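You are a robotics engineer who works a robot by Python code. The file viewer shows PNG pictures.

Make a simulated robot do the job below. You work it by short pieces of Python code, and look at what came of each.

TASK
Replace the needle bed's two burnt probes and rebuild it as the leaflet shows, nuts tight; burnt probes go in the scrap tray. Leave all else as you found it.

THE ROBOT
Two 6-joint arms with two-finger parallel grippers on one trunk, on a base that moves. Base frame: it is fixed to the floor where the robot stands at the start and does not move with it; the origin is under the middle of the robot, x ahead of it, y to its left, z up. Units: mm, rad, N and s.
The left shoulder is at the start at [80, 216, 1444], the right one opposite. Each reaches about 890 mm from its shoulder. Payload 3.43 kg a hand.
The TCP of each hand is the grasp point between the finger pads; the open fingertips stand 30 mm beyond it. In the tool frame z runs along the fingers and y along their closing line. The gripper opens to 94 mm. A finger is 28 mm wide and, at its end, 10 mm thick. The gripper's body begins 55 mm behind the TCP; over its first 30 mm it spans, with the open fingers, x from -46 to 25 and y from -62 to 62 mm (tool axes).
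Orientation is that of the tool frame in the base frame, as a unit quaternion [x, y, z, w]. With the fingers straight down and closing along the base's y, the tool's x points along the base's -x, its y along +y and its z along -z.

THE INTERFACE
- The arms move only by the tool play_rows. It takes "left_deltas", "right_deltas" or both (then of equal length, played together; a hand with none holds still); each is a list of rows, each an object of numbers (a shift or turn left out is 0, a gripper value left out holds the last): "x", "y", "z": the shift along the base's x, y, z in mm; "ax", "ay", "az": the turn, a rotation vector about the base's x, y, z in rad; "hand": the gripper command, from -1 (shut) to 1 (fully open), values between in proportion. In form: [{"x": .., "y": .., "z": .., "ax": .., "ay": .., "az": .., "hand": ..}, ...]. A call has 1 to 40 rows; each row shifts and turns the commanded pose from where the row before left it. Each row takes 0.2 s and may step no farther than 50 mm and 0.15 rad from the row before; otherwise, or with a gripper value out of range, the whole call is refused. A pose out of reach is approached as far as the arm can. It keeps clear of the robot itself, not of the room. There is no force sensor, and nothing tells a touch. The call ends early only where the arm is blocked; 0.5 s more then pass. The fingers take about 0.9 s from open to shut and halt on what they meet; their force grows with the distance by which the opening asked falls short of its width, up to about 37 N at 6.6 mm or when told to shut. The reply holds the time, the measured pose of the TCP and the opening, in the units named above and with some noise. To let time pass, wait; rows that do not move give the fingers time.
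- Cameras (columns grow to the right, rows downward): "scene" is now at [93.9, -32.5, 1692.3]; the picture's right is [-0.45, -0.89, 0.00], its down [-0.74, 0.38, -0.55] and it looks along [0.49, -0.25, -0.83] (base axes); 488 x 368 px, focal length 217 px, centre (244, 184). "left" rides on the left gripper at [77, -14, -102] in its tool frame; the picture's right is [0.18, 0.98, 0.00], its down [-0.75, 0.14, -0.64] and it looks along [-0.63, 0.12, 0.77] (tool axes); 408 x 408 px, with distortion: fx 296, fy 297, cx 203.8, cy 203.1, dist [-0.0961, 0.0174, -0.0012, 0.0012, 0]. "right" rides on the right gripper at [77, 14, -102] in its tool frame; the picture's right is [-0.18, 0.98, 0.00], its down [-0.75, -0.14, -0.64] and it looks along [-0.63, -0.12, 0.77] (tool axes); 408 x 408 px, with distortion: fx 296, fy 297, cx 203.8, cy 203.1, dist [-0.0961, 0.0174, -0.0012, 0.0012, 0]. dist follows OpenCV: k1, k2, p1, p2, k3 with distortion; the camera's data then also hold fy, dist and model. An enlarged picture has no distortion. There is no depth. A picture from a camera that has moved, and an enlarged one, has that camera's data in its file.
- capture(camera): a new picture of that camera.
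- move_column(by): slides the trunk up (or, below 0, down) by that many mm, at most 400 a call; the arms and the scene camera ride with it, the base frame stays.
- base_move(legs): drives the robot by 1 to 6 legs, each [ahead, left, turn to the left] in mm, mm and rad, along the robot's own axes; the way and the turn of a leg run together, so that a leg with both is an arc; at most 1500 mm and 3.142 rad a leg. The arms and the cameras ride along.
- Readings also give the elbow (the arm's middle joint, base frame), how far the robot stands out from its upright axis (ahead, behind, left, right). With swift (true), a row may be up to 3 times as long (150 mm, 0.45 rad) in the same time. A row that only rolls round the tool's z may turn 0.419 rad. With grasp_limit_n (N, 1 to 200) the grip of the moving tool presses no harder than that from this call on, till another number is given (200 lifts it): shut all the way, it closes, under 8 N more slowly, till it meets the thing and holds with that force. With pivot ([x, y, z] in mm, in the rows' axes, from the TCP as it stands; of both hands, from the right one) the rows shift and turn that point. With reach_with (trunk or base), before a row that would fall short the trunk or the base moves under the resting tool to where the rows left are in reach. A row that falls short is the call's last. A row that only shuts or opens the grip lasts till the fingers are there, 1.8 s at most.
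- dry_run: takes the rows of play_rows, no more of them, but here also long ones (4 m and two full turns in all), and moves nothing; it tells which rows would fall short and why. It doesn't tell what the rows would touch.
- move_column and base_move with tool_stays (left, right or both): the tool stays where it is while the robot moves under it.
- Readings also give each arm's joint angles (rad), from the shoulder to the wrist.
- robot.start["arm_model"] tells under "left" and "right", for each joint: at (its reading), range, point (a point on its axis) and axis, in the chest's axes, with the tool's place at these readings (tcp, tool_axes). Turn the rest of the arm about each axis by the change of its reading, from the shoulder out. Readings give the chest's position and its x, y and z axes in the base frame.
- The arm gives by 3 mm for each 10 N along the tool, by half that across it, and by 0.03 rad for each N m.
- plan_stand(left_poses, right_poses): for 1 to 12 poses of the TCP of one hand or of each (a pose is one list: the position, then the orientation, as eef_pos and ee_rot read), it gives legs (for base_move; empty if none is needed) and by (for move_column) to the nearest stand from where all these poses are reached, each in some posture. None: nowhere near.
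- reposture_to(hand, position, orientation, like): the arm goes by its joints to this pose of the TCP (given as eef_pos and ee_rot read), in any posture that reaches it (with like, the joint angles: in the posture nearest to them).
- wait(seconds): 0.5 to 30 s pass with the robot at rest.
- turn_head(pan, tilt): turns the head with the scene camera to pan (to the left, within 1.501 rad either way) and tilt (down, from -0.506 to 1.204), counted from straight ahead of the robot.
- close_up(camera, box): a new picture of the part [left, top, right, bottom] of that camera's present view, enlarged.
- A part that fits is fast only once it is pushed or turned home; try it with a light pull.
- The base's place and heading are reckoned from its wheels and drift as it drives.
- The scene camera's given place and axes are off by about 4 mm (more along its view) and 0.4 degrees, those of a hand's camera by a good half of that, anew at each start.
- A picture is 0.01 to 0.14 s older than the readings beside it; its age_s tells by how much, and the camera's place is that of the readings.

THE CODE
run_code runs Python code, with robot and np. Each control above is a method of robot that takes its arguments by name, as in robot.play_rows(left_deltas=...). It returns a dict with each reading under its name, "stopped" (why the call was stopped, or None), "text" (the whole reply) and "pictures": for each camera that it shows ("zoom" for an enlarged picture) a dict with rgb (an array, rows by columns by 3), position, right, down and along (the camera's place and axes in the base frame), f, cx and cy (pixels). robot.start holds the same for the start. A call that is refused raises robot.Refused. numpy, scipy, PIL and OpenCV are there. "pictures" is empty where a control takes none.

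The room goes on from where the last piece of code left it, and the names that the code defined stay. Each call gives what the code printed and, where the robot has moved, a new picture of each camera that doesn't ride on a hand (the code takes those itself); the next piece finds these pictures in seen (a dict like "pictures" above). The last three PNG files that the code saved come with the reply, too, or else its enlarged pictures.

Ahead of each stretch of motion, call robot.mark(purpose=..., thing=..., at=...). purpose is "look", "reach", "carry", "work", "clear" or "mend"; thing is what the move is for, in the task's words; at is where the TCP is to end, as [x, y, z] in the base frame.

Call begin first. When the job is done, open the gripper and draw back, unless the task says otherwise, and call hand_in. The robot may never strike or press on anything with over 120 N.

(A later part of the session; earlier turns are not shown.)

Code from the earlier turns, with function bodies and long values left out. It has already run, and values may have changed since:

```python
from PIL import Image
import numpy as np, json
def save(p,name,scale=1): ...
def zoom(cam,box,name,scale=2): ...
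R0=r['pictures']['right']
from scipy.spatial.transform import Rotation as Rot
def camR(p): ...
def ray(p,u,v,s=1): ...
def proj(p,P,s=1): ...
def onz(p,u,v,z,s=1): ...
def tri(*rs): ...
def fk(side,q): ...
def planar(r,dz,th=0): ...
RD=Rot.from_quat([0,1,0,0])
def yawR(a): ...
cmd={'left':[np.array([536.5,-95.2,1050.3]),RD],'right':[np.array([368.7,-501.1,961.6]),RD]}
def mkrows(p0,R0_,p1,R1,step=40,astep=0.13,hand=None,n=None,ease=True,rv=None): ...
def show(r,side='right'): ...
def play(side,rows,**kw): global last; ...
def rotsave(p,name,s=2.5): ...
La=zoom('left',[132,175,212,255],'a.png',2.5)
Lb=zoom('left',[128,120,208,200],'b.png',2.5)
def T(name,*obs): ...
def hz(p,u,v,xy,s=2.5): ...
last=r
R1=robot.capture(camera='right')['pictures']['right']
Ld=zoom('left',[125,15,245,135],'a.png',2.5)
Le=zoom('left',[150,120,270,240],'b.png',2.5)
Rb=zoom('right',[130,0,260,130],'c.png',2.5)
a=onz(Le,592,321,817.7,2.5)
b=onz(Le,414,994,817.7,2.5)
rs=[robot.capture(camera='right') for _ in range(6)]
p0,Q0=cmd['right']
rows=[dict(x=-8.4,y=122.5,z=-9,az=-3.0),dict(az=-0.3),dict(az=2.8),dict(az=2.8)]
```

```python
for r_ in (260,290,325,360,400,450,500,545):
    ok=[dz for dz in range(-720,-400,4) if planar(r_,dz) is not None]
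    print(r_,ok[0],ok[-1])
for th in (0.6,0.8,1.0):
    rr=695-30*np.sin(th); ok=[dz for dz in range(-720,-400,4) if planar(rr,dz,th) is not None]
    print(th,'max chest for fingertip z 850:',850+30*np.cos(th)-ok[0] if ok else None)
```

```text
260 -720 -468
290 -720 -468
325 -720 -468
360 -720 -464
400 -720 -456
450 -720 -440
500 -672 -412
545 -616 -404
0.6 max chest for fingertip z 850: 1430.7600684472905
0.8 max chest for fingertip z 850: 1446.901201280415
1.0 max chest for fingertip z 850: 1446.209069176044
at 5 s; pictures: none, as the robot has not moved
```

```python
def H(gap): return float(np.clip(gap/47.-1,-1,1))
yaw_c=None
def cur_yaw():
    return yaw_c
def seg(p0,y0,p1,y1,**k):
    return mkrows(np.array(p0,float),None,p1,None,rv=[0,0,y1-y0],**k)
robot.mark(purpose='reach',thing='right nut',at=[542.6,-377.4,951.5])
r=robot.move_column(by=17); last=r; show(r); show(r,'left')
for s in ('left','right'): cmd[s]=[np.array(r[s+'_eef_pos'],float),Rot.from_quat(r[s+'_ee_rot'])]
rows=mkrows(*cmd['right'],[543,-392,984],yawR(-1.4),hand=H(50),astep=0.145)
r=play('right',rows); yaw_c=-1.4
PIC={}
def cap(name,cam='right'):
    p=robot.capture(camera=cam)['pictures'][cam]; PIC[name]=p; return p
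def zoomat(cam,P,half,name=None,file='a.png',s=2.5):
    p=robot.capture(camera=cam)['pictures'][cam]; u,v=proj(p,P)
    W=p['rgb'].shape[1];Hh=p['rgb'].shape[0]
    hv=half*Hh/W
    u=np.clip(u,half,W-half); v=np.clip(v,hv,Hh-hv)
    z=robot.close_up(camera=cam,box=[int(round(u-half)),int(round(v-hv)),int(round(u+half)),int(round(v+hv))])['pictures']['zoom']
    z['read']={k:last[k] for k in (cam+'_eef_pos',cam+'_ee_rot',cam+'_finger_gap')} if cam!='scene' else None
    z['cmd']=(cmd['right'][0].copy(),cmd['right'][1])
    if name: PIC[name]=z
    if file: save(z,file,s)
    return z
save(cap('n1_full'),'a.png',2)
z=zoomat('right',[543,-377,930],60,'n1','b.png')
```

```text
t 6.3 stopped None right pos [ 549.9 -500.1  977.8] rot [-0.002, 1.0, 0.0, 0.0] gap 94.0 q [0.78, 0.162, 0.0, 1.756, 0.0, -1.92, -0.78] chest [ 178.4   -0.5 1459.7]
t 6.3 stopped None left pos [488.2  41.1 948. ] rot [-0.002, 0.781, -0.625, 0.003] gap 93.8 q [0.106, -0.295, 0.0, 1.63, 1.332, -1.618, -0.255] chest [ 178.4   -0.5 1459.7]
t 9.0 stopped None right pos [ 544.2 -392.2  983.9] rot [0.644, 0.765, -0.002, 0.002] gap 49.8 q [0.56, -0.03, 0.0, 2.007, -0.003, -1.972, 0.84] chest [ 178.8   -0.5 1459.7]
   err [ 1.2 -0.2 -0.1] [-0.0056, -0.0005, 0.0005]
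at 9 s; pictures: scene, a.png, b.png
```

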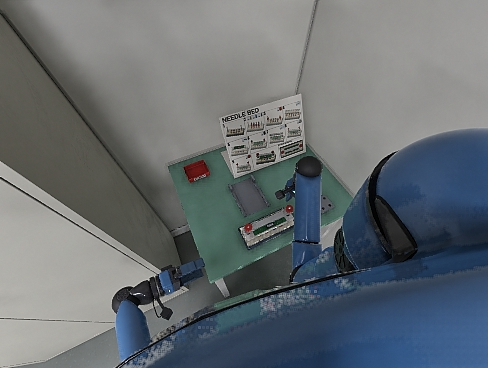

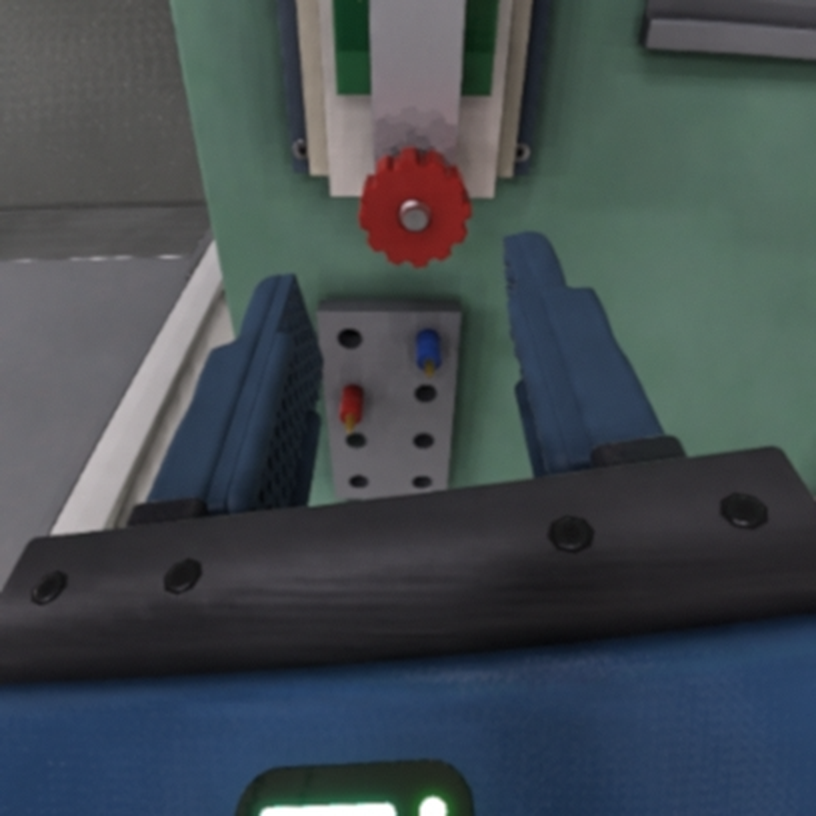

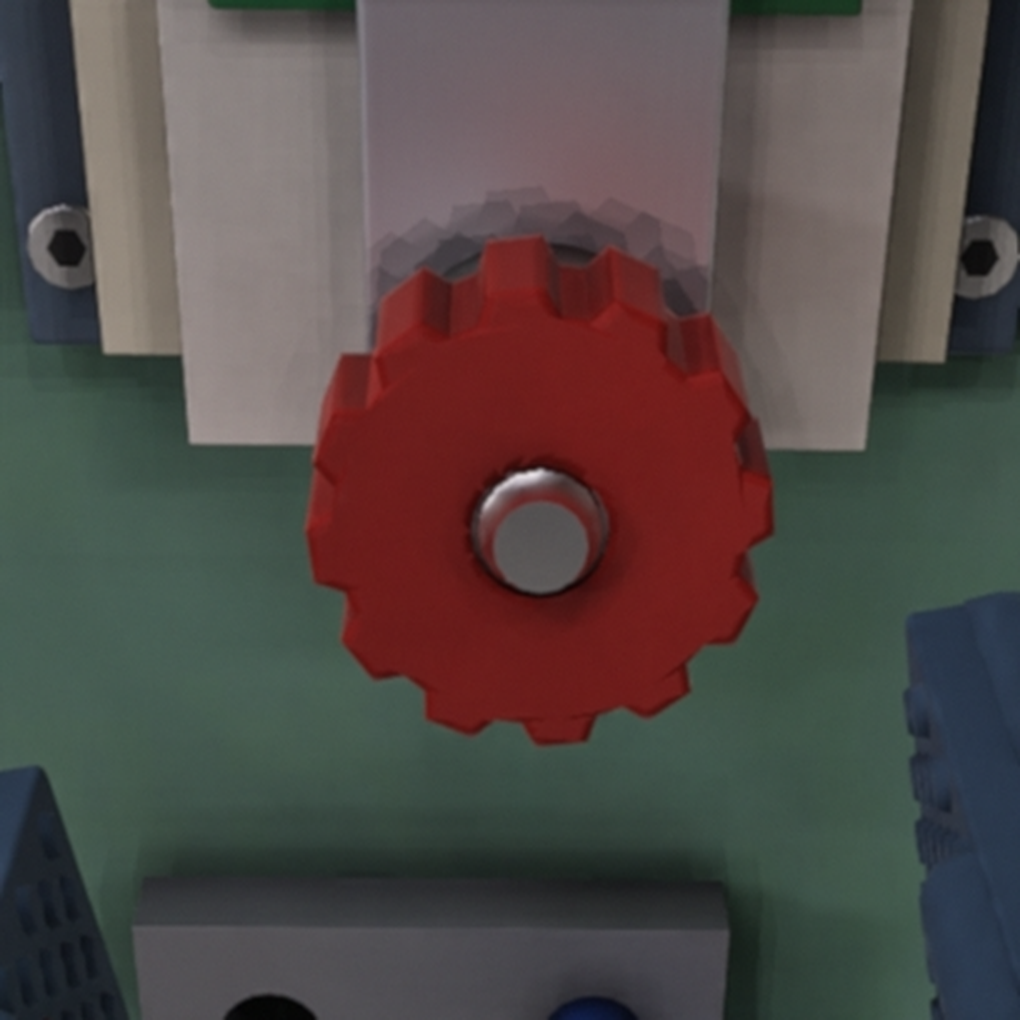

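```python
print(onz(PIC['n1'],541,548,935.5,2.5))
def go(p1,y1=None,hand=None,side='right',**k):
    """straight move of the right hand, fingers down, to p1 and yaw y1"""
    global yaw_c
    if y1 is None: y1=yaw_c
    kw={a:k.pop(a) for a in list(k) if a in ('grasp_limit_n','reach_with','swift')}
    rows=seg(cmd['right'][0],yaw_c,p1,y1,hand=hand,**k); yaw_c=y1
    return play('right',rows,**kw)
r=go([543,-377.5,970],-3.3,astep=0.145)
print(r['text'])
z=zoomat('right',[543,-377,930],60,'n2','a.png')
zl=zoomat('left',[543,-377,930],35,'n2l','b.png')
```

```text
[ 544.76 -376.42  935.5 ]
t 12.4 stopped None right pos [ 543.5 -378.2  968.8] rot [0.997, -0.08, -0.001, 0.0] gap 49.8 q [0.527, -0.056, 0.0, 1.99, 0.0, -1.934, 2.78] chest [ 178.7   -0.5 1459.7]
   err [ 0.5 -0.7 -1.2] [0.0002, 0.002, -0.0017]
t: 12.4
left_eef_pos: [488.3, 41.1, 948.1]
left_ee_rot: [-0.002, 0.781, -0.625, 0.003]
left_finger_gap: 93.8
left_joint angles: [0.106, -0.297, 0.0, 1.63, 1.332, -1.618, -0.255]
left_elbow: [186.3, 205.0, 1103.3]
right_eef_pos: [543.5, -378.2, 968.8]
right_ee_rot: [0.997, -0.08, -0.001, 0.0]
right_finger_gap: 49.8
right_joint angles: [0.527, -0.056, 0.0, 1.99, 0.0, -1.934, 2.78]
right_elbow: [274.5, -228.8, 1095.5]
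right joints allow a turn about the tool's z of: [0.175, -5.76]
trunk travel left (down, up): [-792.0, 48.0]
robot x, y, heading: [180.4, -2.1, 0.01]
stands out: [464.0, 337.0, 304.0, 432.0]
chest position: [178.7, -0.5, 1459.7]
chest axes: [[1.0, 0.0042, -0.0001], [-0.0042, 1.0, 0.0], [0.0001, 0.0, 1.0]]
head pan, tilt: [-0.469, 0.984]
at 12 s; pictures: scene, a.png, b.png
```

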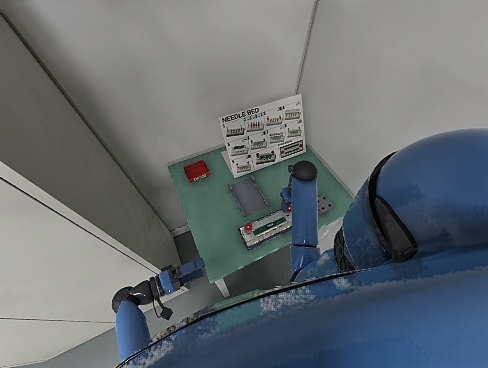

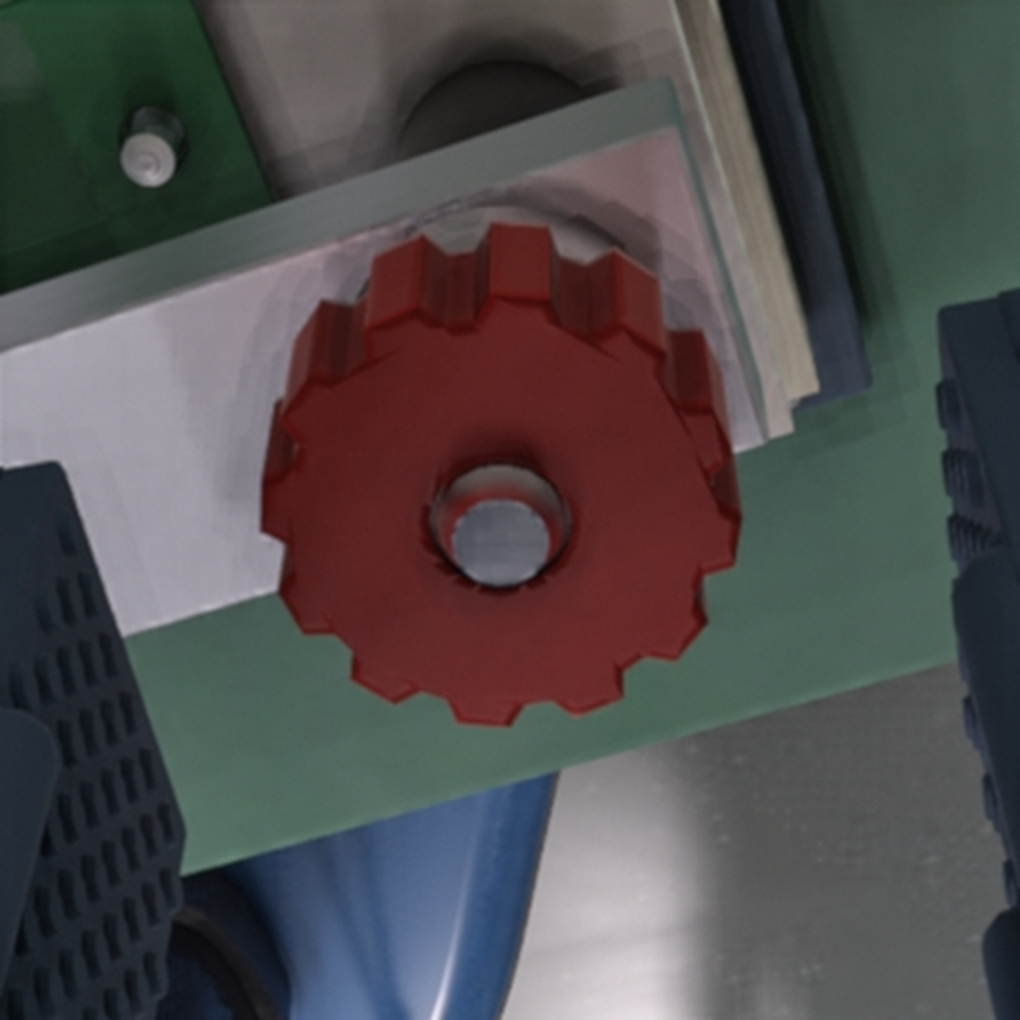

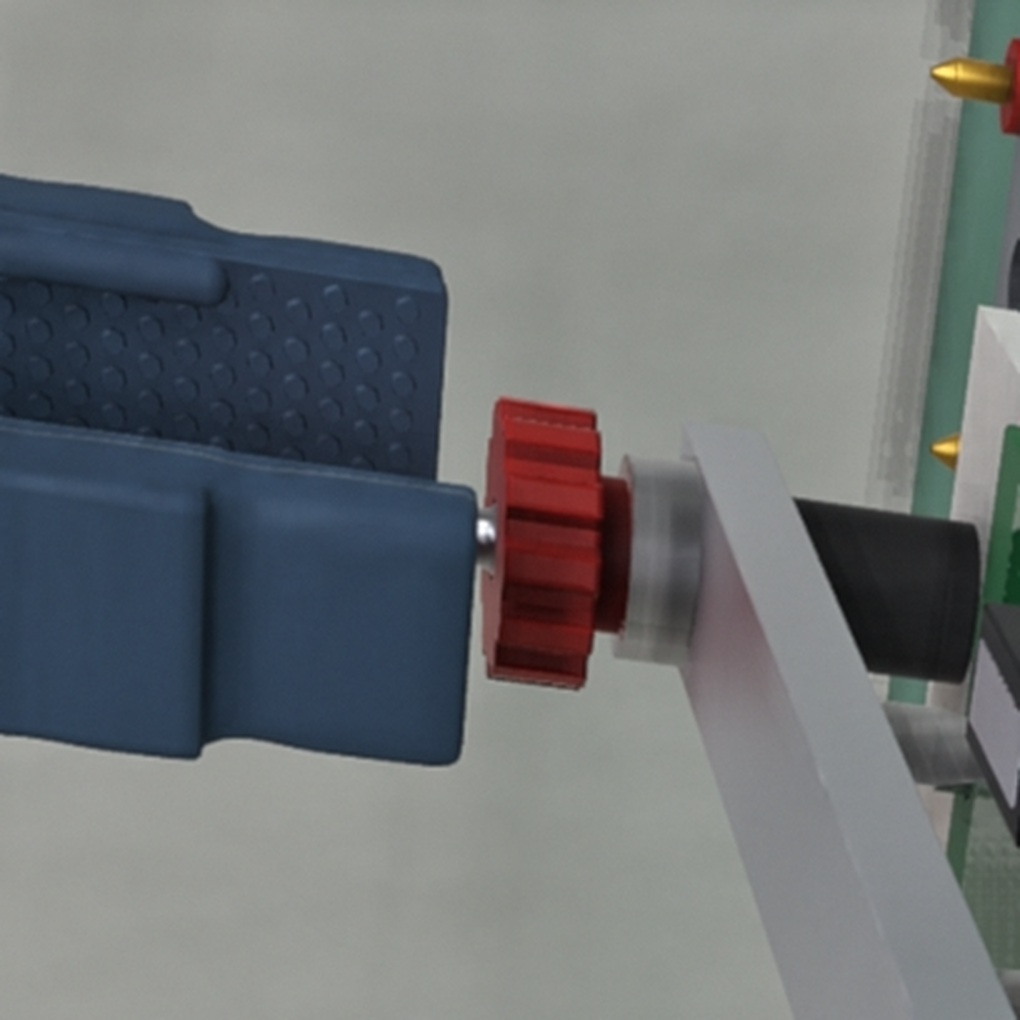

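```python
def cam_in_tool(p,side='right'):
    Rt=Rot.from_quat(p['read'][side+'_ee_rot']).as_matrix(); t=np.array(p['read'][side+'_eef_pos'])
    return Rt.T@(np.array(p['position'])-t), Rt.T@camR(p)
for n in ('n1','n2'):
    c,Rc=cam_in_tool(PIC[n]); print(n,c,np.round(Rc,4).tolist())
for p,rd in ((R0,robot.start),):
    p['read']=rd; c,Rc=cam_in_tool(p); print(c,np.round(Rc,4).tolist())
print(onz(PIC['n2'],501,543,935.5,2.5))
T('stud',(PIC['n1'],541,548),(PIC['n2'],501,543))
def toolray(p,u,v,s=2.5):
    c,Rc=cam_in_tool(p); o,d=ray(p,u,v,s); return c,Rc@camR(p).T@d
for q in [(62,463),(186,835),(938,308)]:
    c,d=toolray(PIC['n2'],*q); print(q,c+d*(30-c[2])/d[2])
for q in [(41,767),(907,617)]:
    c,d=toolray(PIC['n1'],*q); print(q,c+d*(30-c[2])/d[2])
```

```text
n1 [  76.95   12.35 -101.74] [[-0.182, -0.7537, -0.6315], [0.9833, -0.1406, -0.1157], [-0.0016, -0.642, 0.7667]]
n2 [  74.61   14.78 -103.15] [[-0.1842, -0.7545, -0.63], [0.9829, -0.1412, -0.1184], [0.0003, -0.641, 0.7676]]
[  78.3   14.4 -100.9] [[-0.1832, -0.7546, -0.6301], [0.9831, -0.1408, -0.1172], [-0.0003, -0.6409, 0.7676]]
[ 544.49 -377.08  935.5 ]
stud [ 544.54 -376.82  935.09] [0.31 0.31]
(62, 463) [ 12.63 -25.37  30.  ]
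(186, 835) [-14.78 -25.54  30.  ]
(938, 308) [12.74 26.32 30.  ]
(41, 767) [ 15.41 -27.18  30.  ]
(907, 617) [15.39 24.18 30.  ]
at 12 s; pictures: none, as the robot has not moved
```

```python
Rc0=np.array([[-0.1832,-0.7545,-0.6302],[0.9831,-0.1408,-0.1172],[0,-0.641,0.7675]]); U,_,Vt=np.linalg.svd(Rc0); Rc0=U@Vt
c0=np.array([77,14,-102.])
def toolpose(p):
    Rt=camR(p)@Rc0.T; return np.array(p['position'])-Rt@c0, Rt
def tp(p):
    t,Rt=toolpose(p); return t,(Rot.from_matrix(Rt)*RD.inv()).as_rotvec()
for n in ('n1','n2'):
    t,Rt=toolpose(PIC[n]); print(n,t,'cmd',PIC[n]['cmd'][0],np.round((Rot.from_matrix(Rt)*PIC[n]['cmd'][1].inv()).as_rotvec(),4).tolist())
for p in (R0,R1): print(toolpose(p)[0])
def toolray(p,u,v,s=2.5):
    o,d=ray(p,u,v,s); return c0,Rc0@camR(p).T@d
def intool(p,u,v,z,s=2.5):
    c,d=toolray(p,u,v,s); return c+d*(z-c[2])/d[2]
for q in [(62,463),(186,835),(938,308)]: print(intool(PIC['n2'],*q,30))
t,Rt=toolpose(PIC['n2'])
for c in [(14,-25,30),(-14,-25,30),(14,25,30),(-14,25,30),(14,-35,30),(-14,-35,30),(14,35,30),(-14,35,30)]:
    print(c,t+Rt@np.array(c),proj(PIC['n2l'],t+Rt@np.array(c),2.5))
print(proj(PIC['n2l'],[[544.5,-376.8,z] for z in (935.1,933,922,918,910)],2.5))
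```

```text
n1 [ 542.82 -392.66  983.74] cmd [ 543. -392.  984.] [-0.0069, -0.0019, 0.0017]
n2 [ 541.06 -378.46  969.95] cmd [ 543.  -377.5  970. ] [0.0006, 0.0018, -0.0028]
[ 367.39 -500.68  960.49]
[ 550.28 -500.46  959.91]
[ 15.5  -25.67  30.  ]
[-11.67 -25.81  30.  ]
[15.65 25.57 30.  ]
(14, -25, 30) [ 558.84 -356.01  939.93] [441.55 716.24]
(-14, -25, 30) [ 531.2  -351.52  939.98] [458.82 469.06]
(14, 25, 30) [ 550.82 -405.37  939.91] [416.4  519.56]
(-14, 25, 30) [ 523.18 -400.87  939.97] [431.43 279.62]
(14, -35, 30) [ 560.45 -346.14  939.93] [446.99 758.73]
(-14, -35, 30) [ 532.81 -341.65  939.98] [464.75 510.13]
(14, 35, 30) [ 549.21 -415.24  939.91] [411.74 483.11]
(-14, 35, 30) [ 521.57 -410.74  939.96] [426.38 244.64]
[[477.28 537.53]
 [495.21 540.04]
 [588.38 553.1 ]
 [621.96 557.8 ]
 [688.63 567.15]]
at 12 s; pictures: none, as the robot has not moved
```

```python
r=go([545.2,-376.5,952.5],step=10)
z=zoomat('right',[545,-377,932],60,'n3','a.png')
zl=zoomat('left',[545,-377,930],35,'n3l','b.png')
print(tp(z))
print([proj(z,toolpose(z)[0]+toolpose(z)[1]@np.array([2,-0.1,k]),2.5) for k in (15,16,17,18)])
```

```text
t 13.2 stopped None right pos [ 545.6 -376.8  951.3] rot [0.997, -0.079, -0.001, 0.0] gap 49.8 q [0.518, -0.063, 0.0, 1.941, 0.0, -1.88, 2.786] chest [ 178.7   -0.5 1459.7]
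   err [ 0.4 -0.3 -1.2] [0.0002, 0.002, 0.0003]
(array([ 544.6 , -377.06,  951.71]), array([ 0.01, -0.  ,  2.98]))
[array([507.25, 539.88]), array([507.27, 530.1 ]), array([507.28, 520.42]), array([507.29, 510.84])]
at 13 s; pictures: scene, a.png, b.png
```

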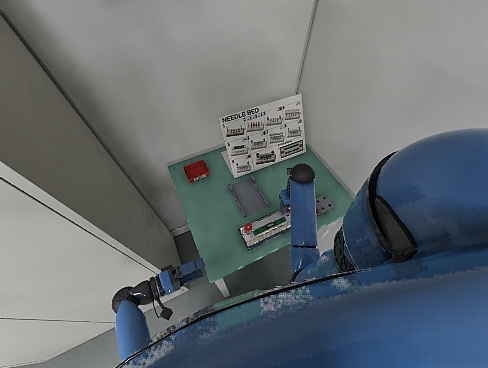

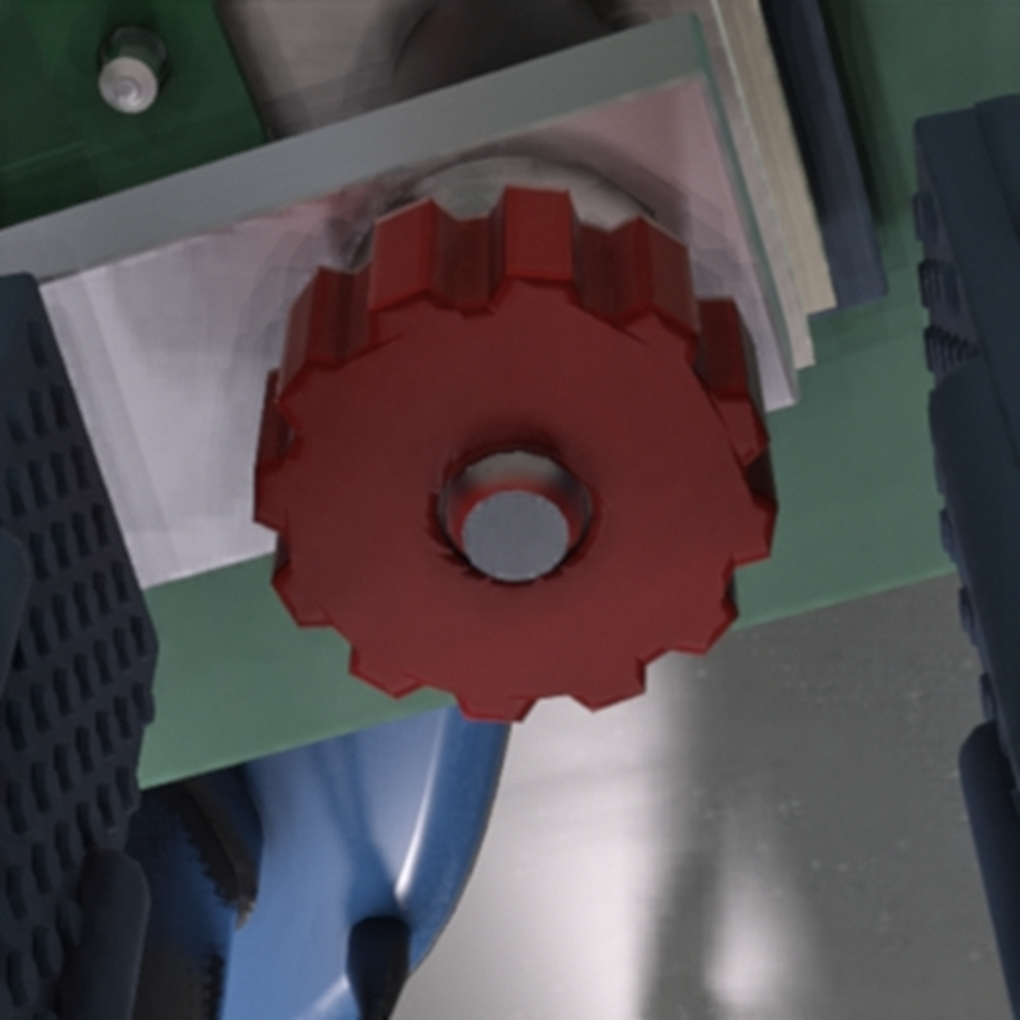

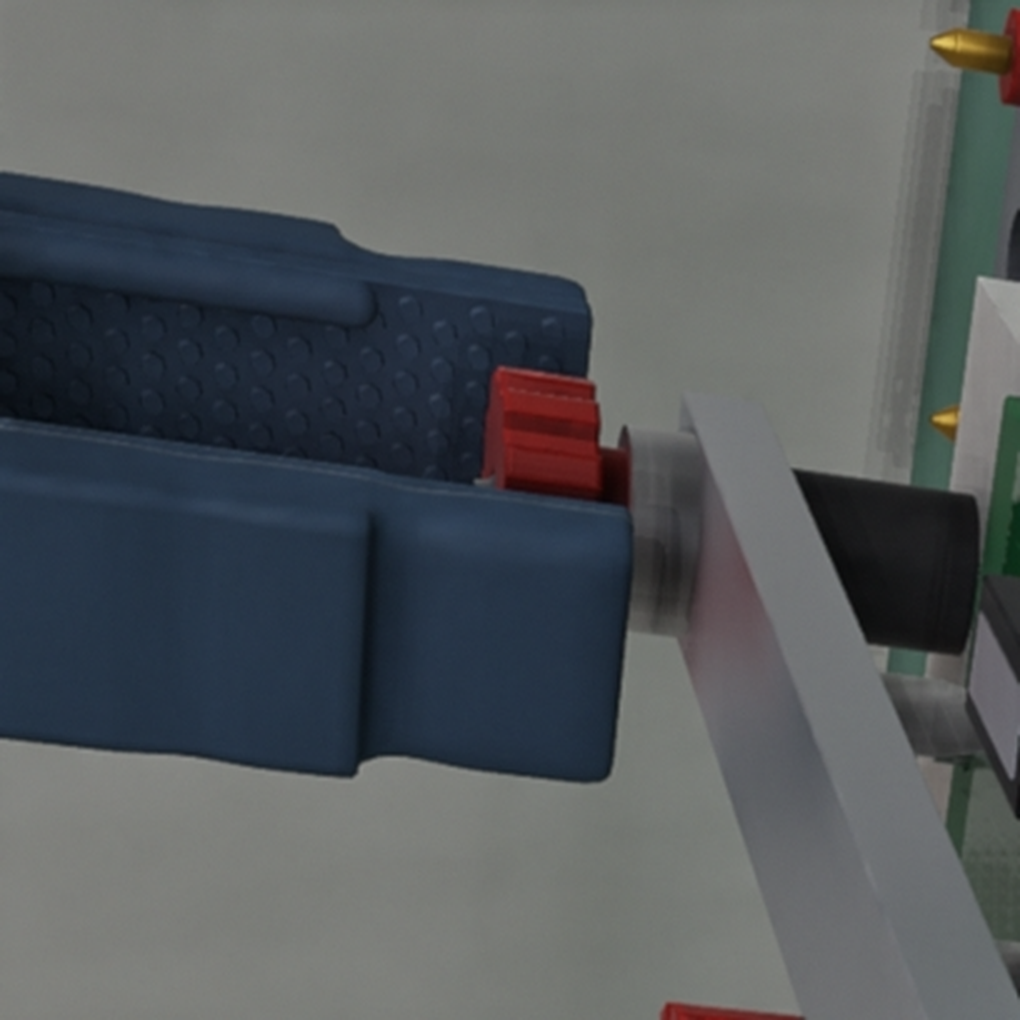

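```python
robot.mark(purpose='work',thing='unscrew the right nut',at=[545.2,-376.5,953])
r=play('right',[dict(hand=-1)])
z=zoomat('right',[545,-377,932],60,'n4',None)
zl=zoomat('left',[545,-377,930],35,'n4l',None)
rows=[dict(az=0.1),dict(az=0.2)]+[dict(az=0.35,z=0.1)]*8; yaw_c+=3.1
r=play('right',rows)
z=zoomat('right',[545,-377,932],60,'n5','b.png')
zl=zoomat('left',[545,-377,930],35,'n5l','c.png')
save(PIC['n4'],'a.png',2.5)
print(tp(PIC['n4']),tp(z))
```

```text
t 14.5 stopped None right pos [ 545.7 -377.3  951.3] rot [0.997, -0.079, -0.001, 0.0] gap 28.4 q [0.518, -0.063, 0.0, 1.939, 0.0, -1.878, 2.786] chest [ 178.8   -0.8 1459.7]
   err [ 0.5 -0.8 -1.2] [0.0002, 0.002, 0.0003]
t 16.9 stopped None right pos [ 545.1 -377.3  951.9] rot [0.1, 0.995, 0.0, 0.001] gap 28.4 q [0.52, -0.066, 0.0, 1.946, 0.0, -1.878, -0.316] chest [ 178.9   -0.9 1459.7]
   err [-0.1 -0.8 -1.4] [-0.0002, -0.002, -0.0003]
(array([ 544.91, -377.51,  951.19]), array([0.01, 0.  , 2.98])) (array([ 544.53, -376.64,  953.01]), array([-0. , -0. , -0.2]))
at 17 s; pictures: scene, b.png, c.png, a.png
```

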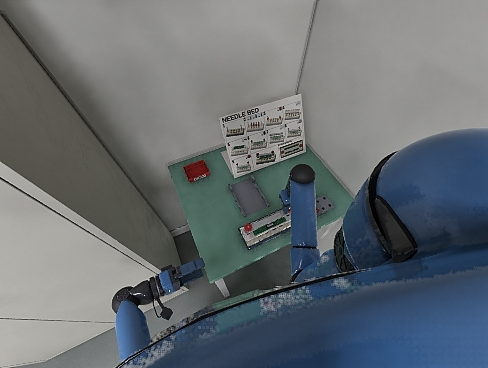

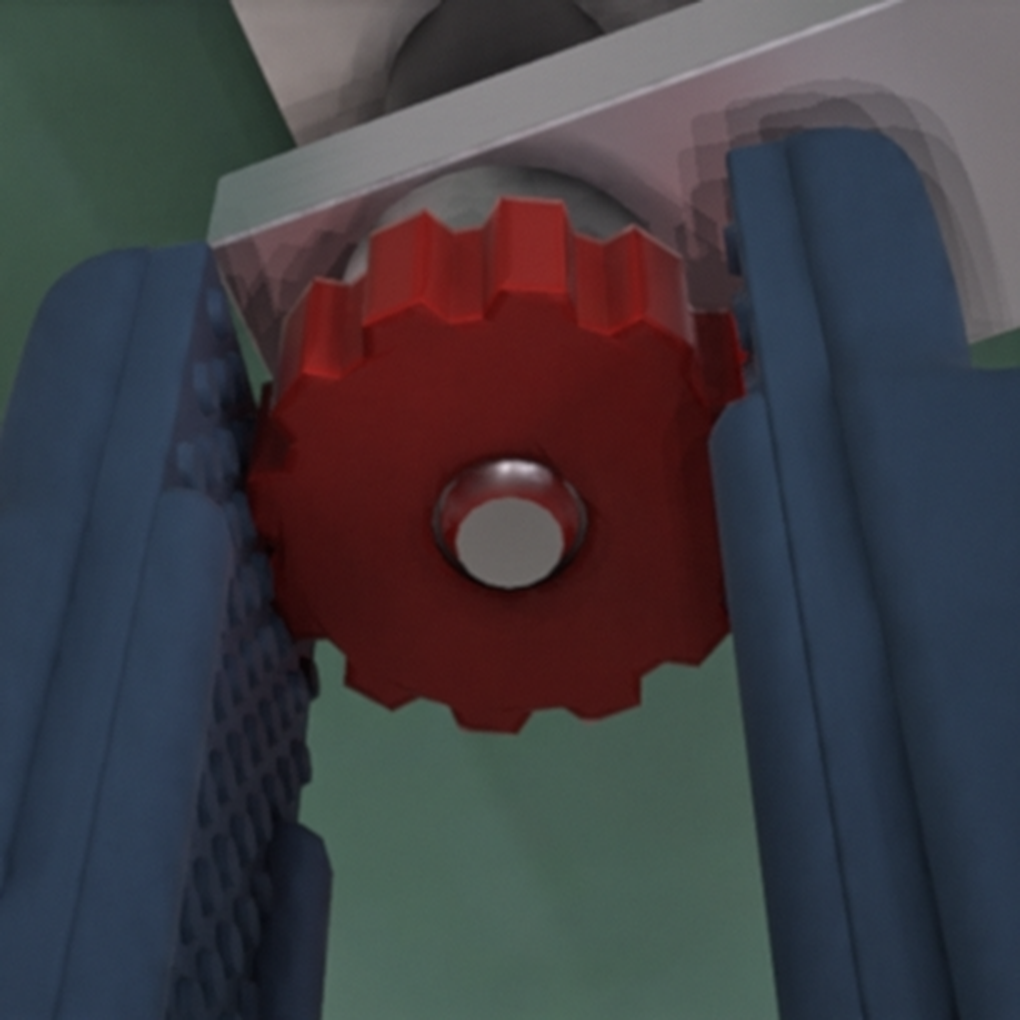

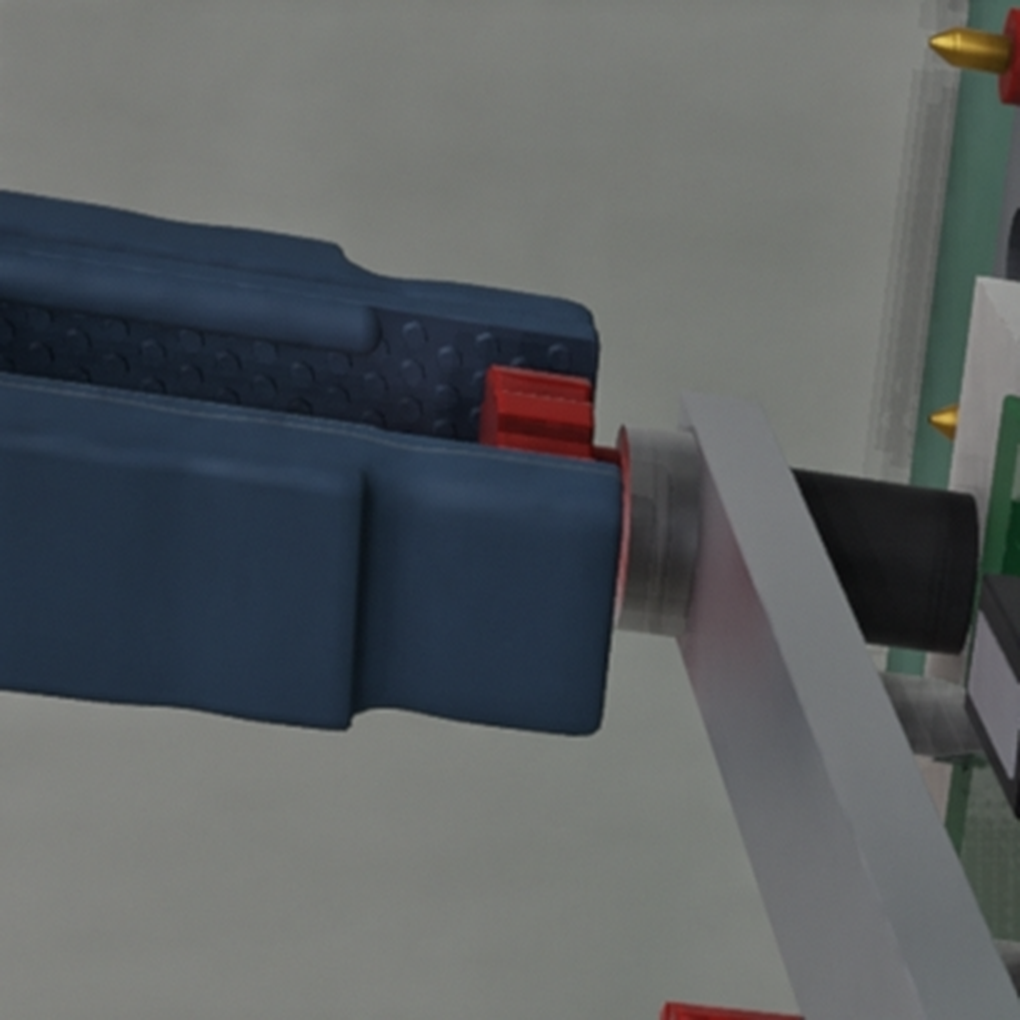

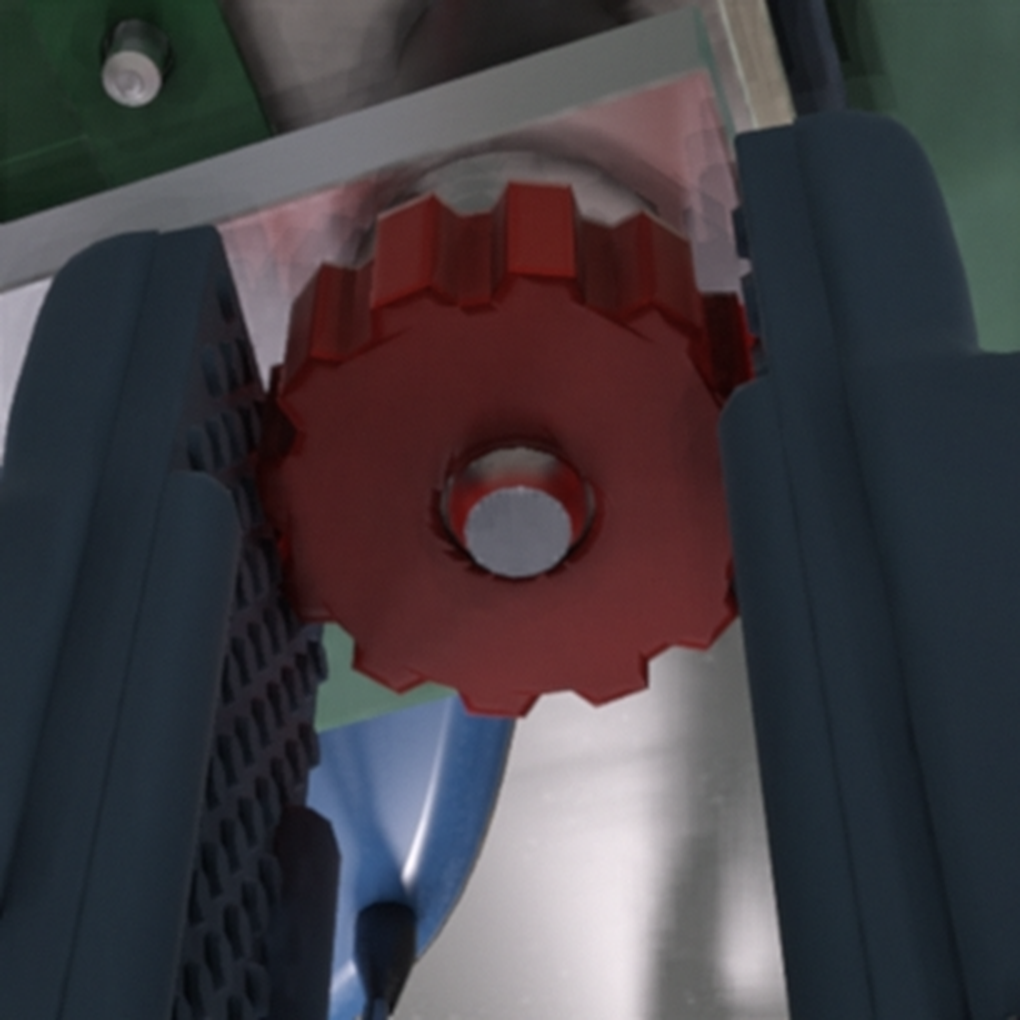

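```python
def turnrows(a,dz=0.,mx=0.41):
    n=int(np.ceil(abs(a)/mx))+1
    w=np.ones(n); w[0]=w[-1]=0.5; w/=w.sum()
    return [dict(az=float(a*k),z=float(dz*k)) for k in w]
PITCH=1.25
turned={'R':3.1,'L':0.}
def montage(ps,name,s=1.5,cols=None):
    ims=[Image.fromarray(p['rgb']).resize((int(p['rgb'].shape[1]*s),int(p['rgb'].shape[0]*s)),Image.LANCZOS) for p in ps]
    cols=cols or len(ims); rows=-(-len(ims)//cols); w=max(i.width for i in ims);h=max(i.height for i in ims)
    M=Image.new('RGB',(w*cols,h*rows))
    for k,i in enumerate(ims): M.paste(i,((k%cols)*w,(k//cols)*h))
    M.save(name)
a=2.55
r=play('right',turnrows(a,PITCH*a/2/np.pi)); yaw_c+=a; turned['R']+=a
z1=zoomat('right',[545,-377,932],60,'n6',None); l1=zoomat('left',[545,-377,930],35,'n6l',None)
a=5.7
r=play('right',[dict(hand=H(40))]+turnrows(-a)+[dict(hand=-1)]+turnrows(a,PITCH*a/2/np.pi)); turned['R']+=a
z2=zoomat('right',[545,-377,932],60,'n7',None); l2=zoomat('left',[545,-377,930],35,'n7l',None)
montage([z1,z2],'a.png',2); montage([l1,l2],'b.png',2)
print(turned,yaw_c,cmd['right'][0])
```

```text
t 19.0 stopped None right pos [ 546.1 -377.5  952.7] rot [0.924, -0.383, -0.001, -0.001] gap 28.4 q [0.518, -0.063, 0.0, 1.943, 0.0, -1.881, -2.869] chest [ 178.4   -2.6 1460.1]
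   err [ 0.9  -1.   -1.11] [0.0026, 0.0011, 0.0057]
t 27.0 stopped None right pos [ 546.5 -378.1  954.1] rot [0.923, -0.385, 0.0, -0.002] gap 28.7 q [0.524, -0.063, 0.0, 1.951, 0.003, -1.89, -2.871] chest [ 180.8   -0.4 1460.6]
   err [ 1.3  -1.6  -0.84] [0.0037, -0.0015, 0.0012]
{'R': 11.350000000000001, 'L': 0.0} 2.35 [ 545.2  -376.5   954.94]
at 27 s; pictures: scene, a.png, b.png
```

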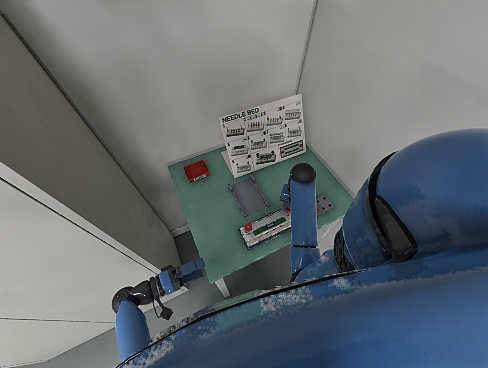

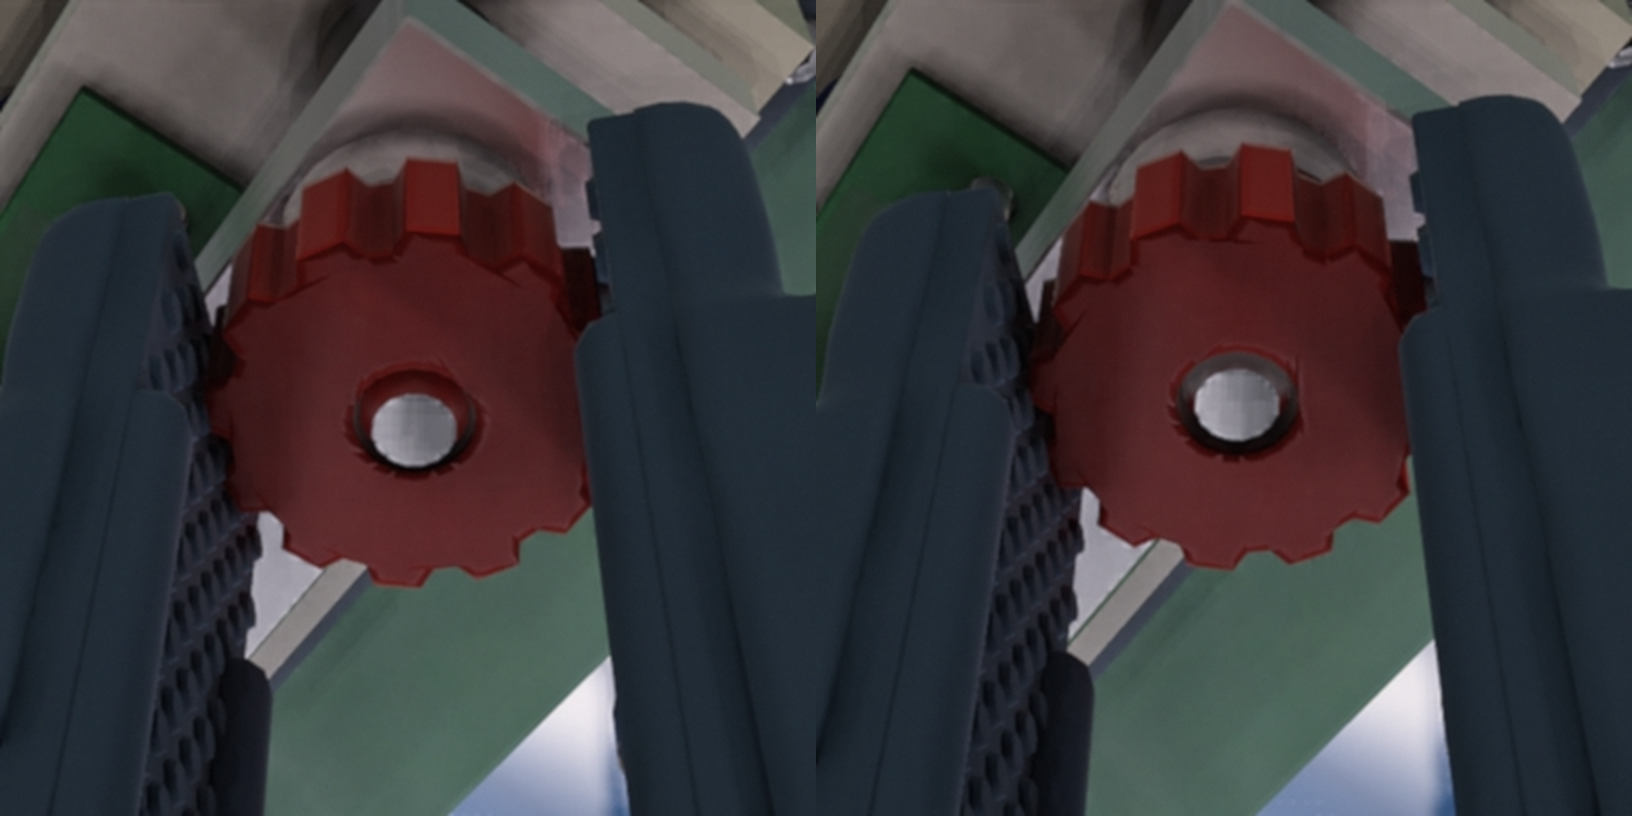

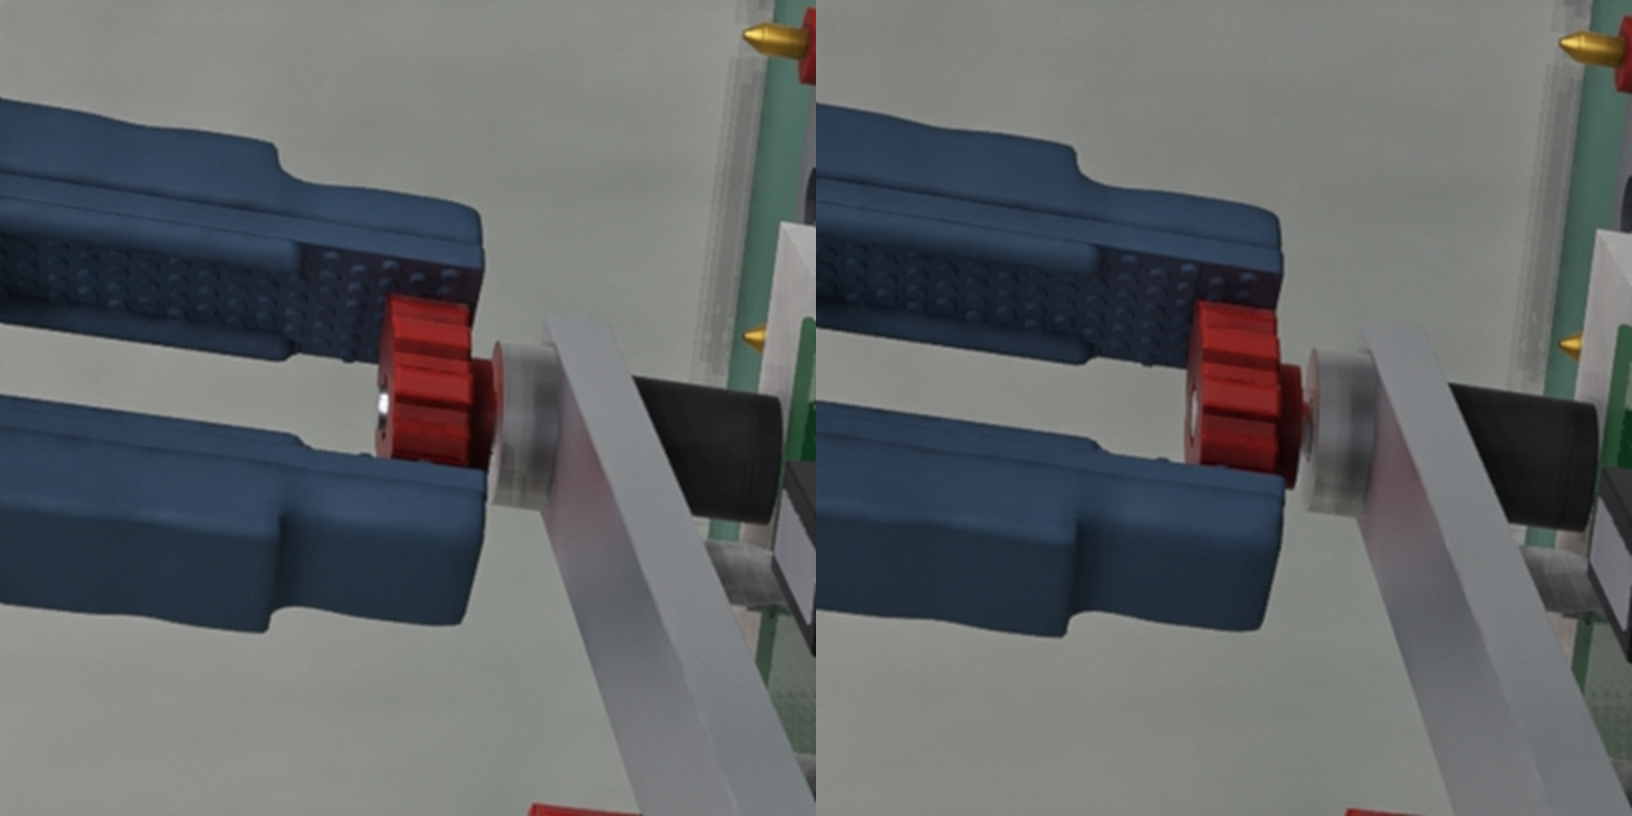

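```python
PITCH=1.5
def nut_z(p,xy,ref=None):
    """height of the nut's top rim in a side picture, from the red mask's outline"""
    rgb=p['rgb'].astype(int); m=(rgb[...,0]>rgb[...,1]*1.8+10)&(rgb[...,0]>rgb[...,2]*1.8+10)
    u0,v0=proj(p,[xy[0],xy[1],930]); out=[]
    ppm=p['f']/np.linalg.norm(np.array([xy[0],xy[1],930])-p['position'])
    for v in range(int(v0-13*ppm),int(v0+13*ppm)):
        us=np.where(m[v,:int(u0+12*ppm)])[0]
        if len(us)>5: out.append(hz(p,us[0],v,xy,1)[2])
    return (np.round(np.median(out),2),len(out)) if out else None
for n in ('n2l','n3l','n5l','n6l','n7l'): print(n,nut_z(PIC[n],[544.5,-376.8]))
zgrip=952.5+PITCH*turned['R']/2/np.pi
def unscrew_stroke(key,xy,z0,pull=1.8,a=5.7):
    zg=z0+PITCH*turned[key]/2/np.pi
    back=turnrows(-a,zg-cmd['right'][0][2])
    r=play('right',[dict(hand=H(40))]+back+[dict(hand=-1)]+turnrows(a,PITCH*a/2/np.pi+pull)); turned[key]+=a
    l=zoomat('left',[xy[0],xy[1],930],35,None,None); z=zoomat('right',[xy[0],xy[1],932],60,None,None)
    print('turned',turned[key],'expected rise',PITCH*turned[key]/2/np.pi,'nut z',nut_z(l,xy))
    return l,z
l1,z1=unscrew_stroke('R',[544.5,-376.8],952.5)
montage([l1,z1],'a.png',2)
```

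```text
n2l (np.float64(932.06), 77)
n3l (np.float64(933.72), 32)
n5l (np.float64(934.28), 17)
n6l (np.float64(933.18), 65)
n7l (np.float64(934.26), 66)
t 35.2 stopped None right pos [ 545.9 -377.5  956.3] rot [0.923, -0.384, 0.0, -0.002] gap 28.9 q [0.52, -0.059, 0.0, 1.953, 0.003, -1.894, -2.869] chest [ 179.3   -1.7 1460.2]
   err [ 0.7  -1.   -2.07] [0.0037, -0.0015, 0.0031]
turned 17.05 expected rise 4.070387669575224 nut z (np.float64(937.37), 60)
at 35 s; pictures: scene, a.png
```

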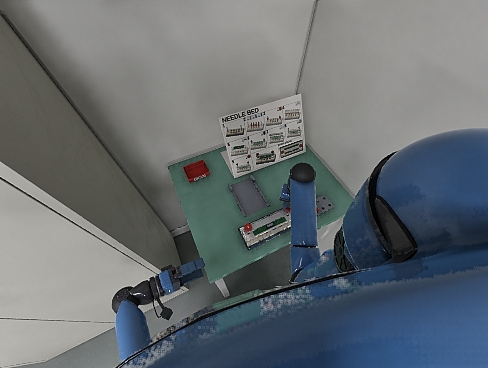

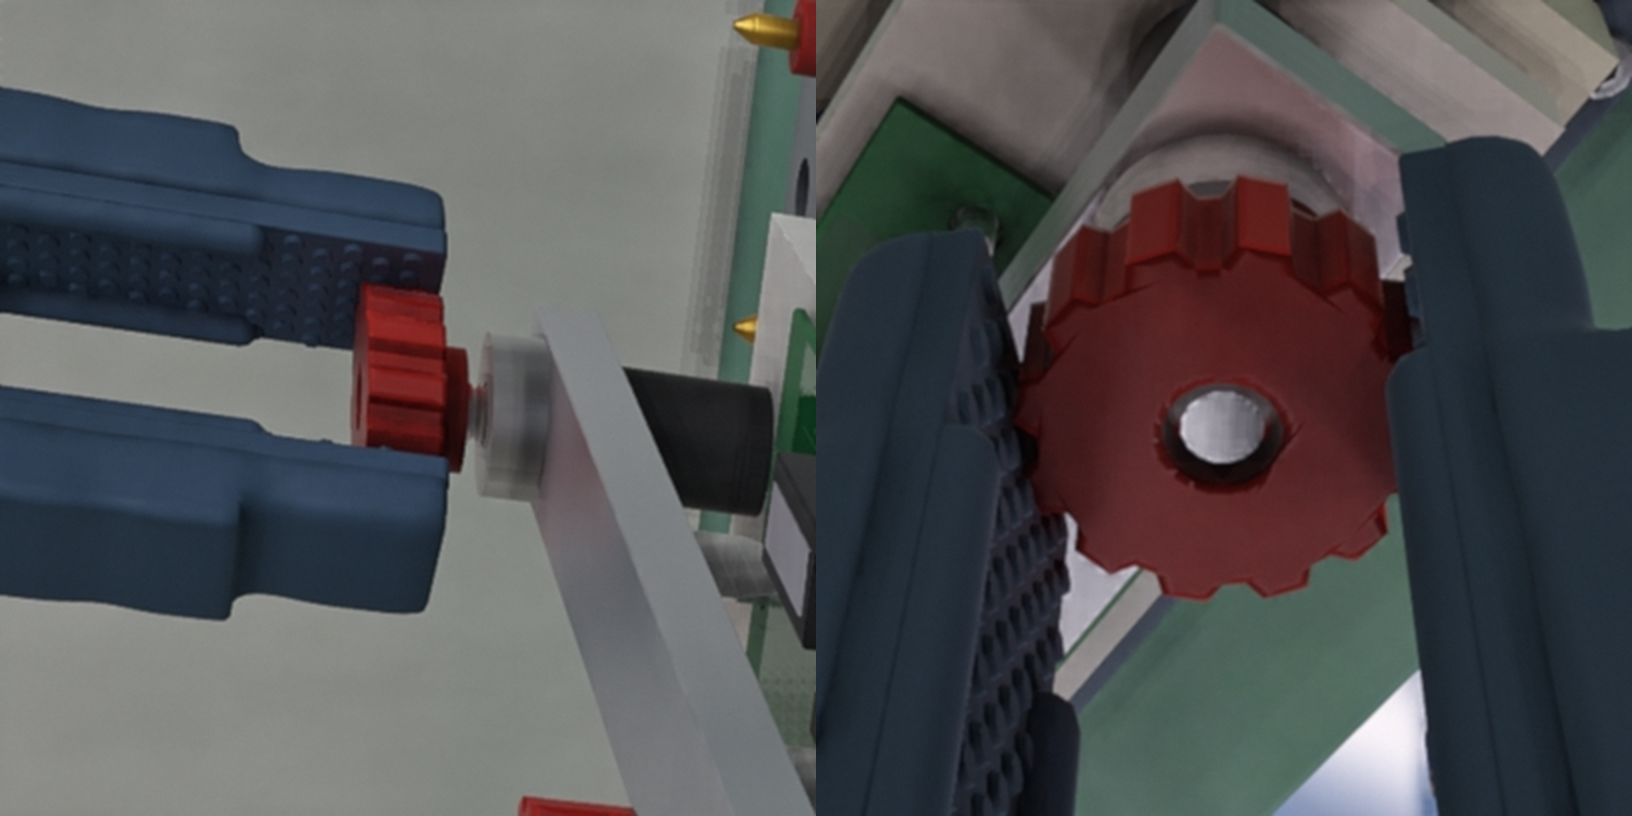

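```python
LREF=PIC['n3l']
def fixl(p):
    q=dict(p)
    for k in ('position','right','down','along'): q[k]=LREF[k]
    return q
for n,p in [('n2l',PIC['n2l']),('n6l',PIC['n6l']),('n7l',PIC['n7l']),('l1',l1)]: print(n,nut_z(fixl(p),[544.5,-376.8]))
prev=nut_z(fixl(l1),[544.5,-376.8])[0]; hist=[]
for i in range(3):
    l,z=unscrew_stroke('R',[544.5,-376.8],952.5,pull=1.8)
    h=nut_z(fixl(l),[544.5,-376.8])[0]; print('rise',h-prev); hist.append((l,z))
    if h-prev>2.0 or h-prev<0.8: prev=h; break
    prev=h
montage([a for a,b in hist],'a.png',1.3); montage([b for a,b in hist],'b.png',1.3)
```

```text
n2l (np.float64(932.06), 77)
n6l (np.float64(933.34), 65)
n7l (np.float64(934.58), 64)
l1 (np.float64(936.23), 67)
t 43.2 stopped None right pos [ 545.6 -378.9  958.7] rot [0.923, -0.384, -0.002, 0.0] gap 28.9 q [0.52, -0.059, 0.0, 1.958, 0.0, -1.901, -2.868] chest [ 180.1   -0.9 1460.7]
   err [ 0.4  -2.4  -1.03] [0.0015, 0.0037, 0.0031]
turned 22.75 expected rise 5.431162433010929 nut z (np.float64(937.94), 74)
rise 0.9199999999999591
t 51.3 stopped None right pos [ 545.7 -376.6  961.8] rot [0.923, -0.386, 0.0, 0.0] gap 28.4 q [0.52, -0.058, 0.0, 1.963, 0.002, -1.908, -2.866] chest [ 179.8   -0.8 1460.8]
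   err [ 0.5  -0.1   0.71] [-0.0, -0.0, -0.0006]
turned 28.45 expected rise 6.791937196446633 nut z (np.float64(940.85), 69)
rise 2.810000000000059
at 51 s; pictures: scene, a.png, b.png
```

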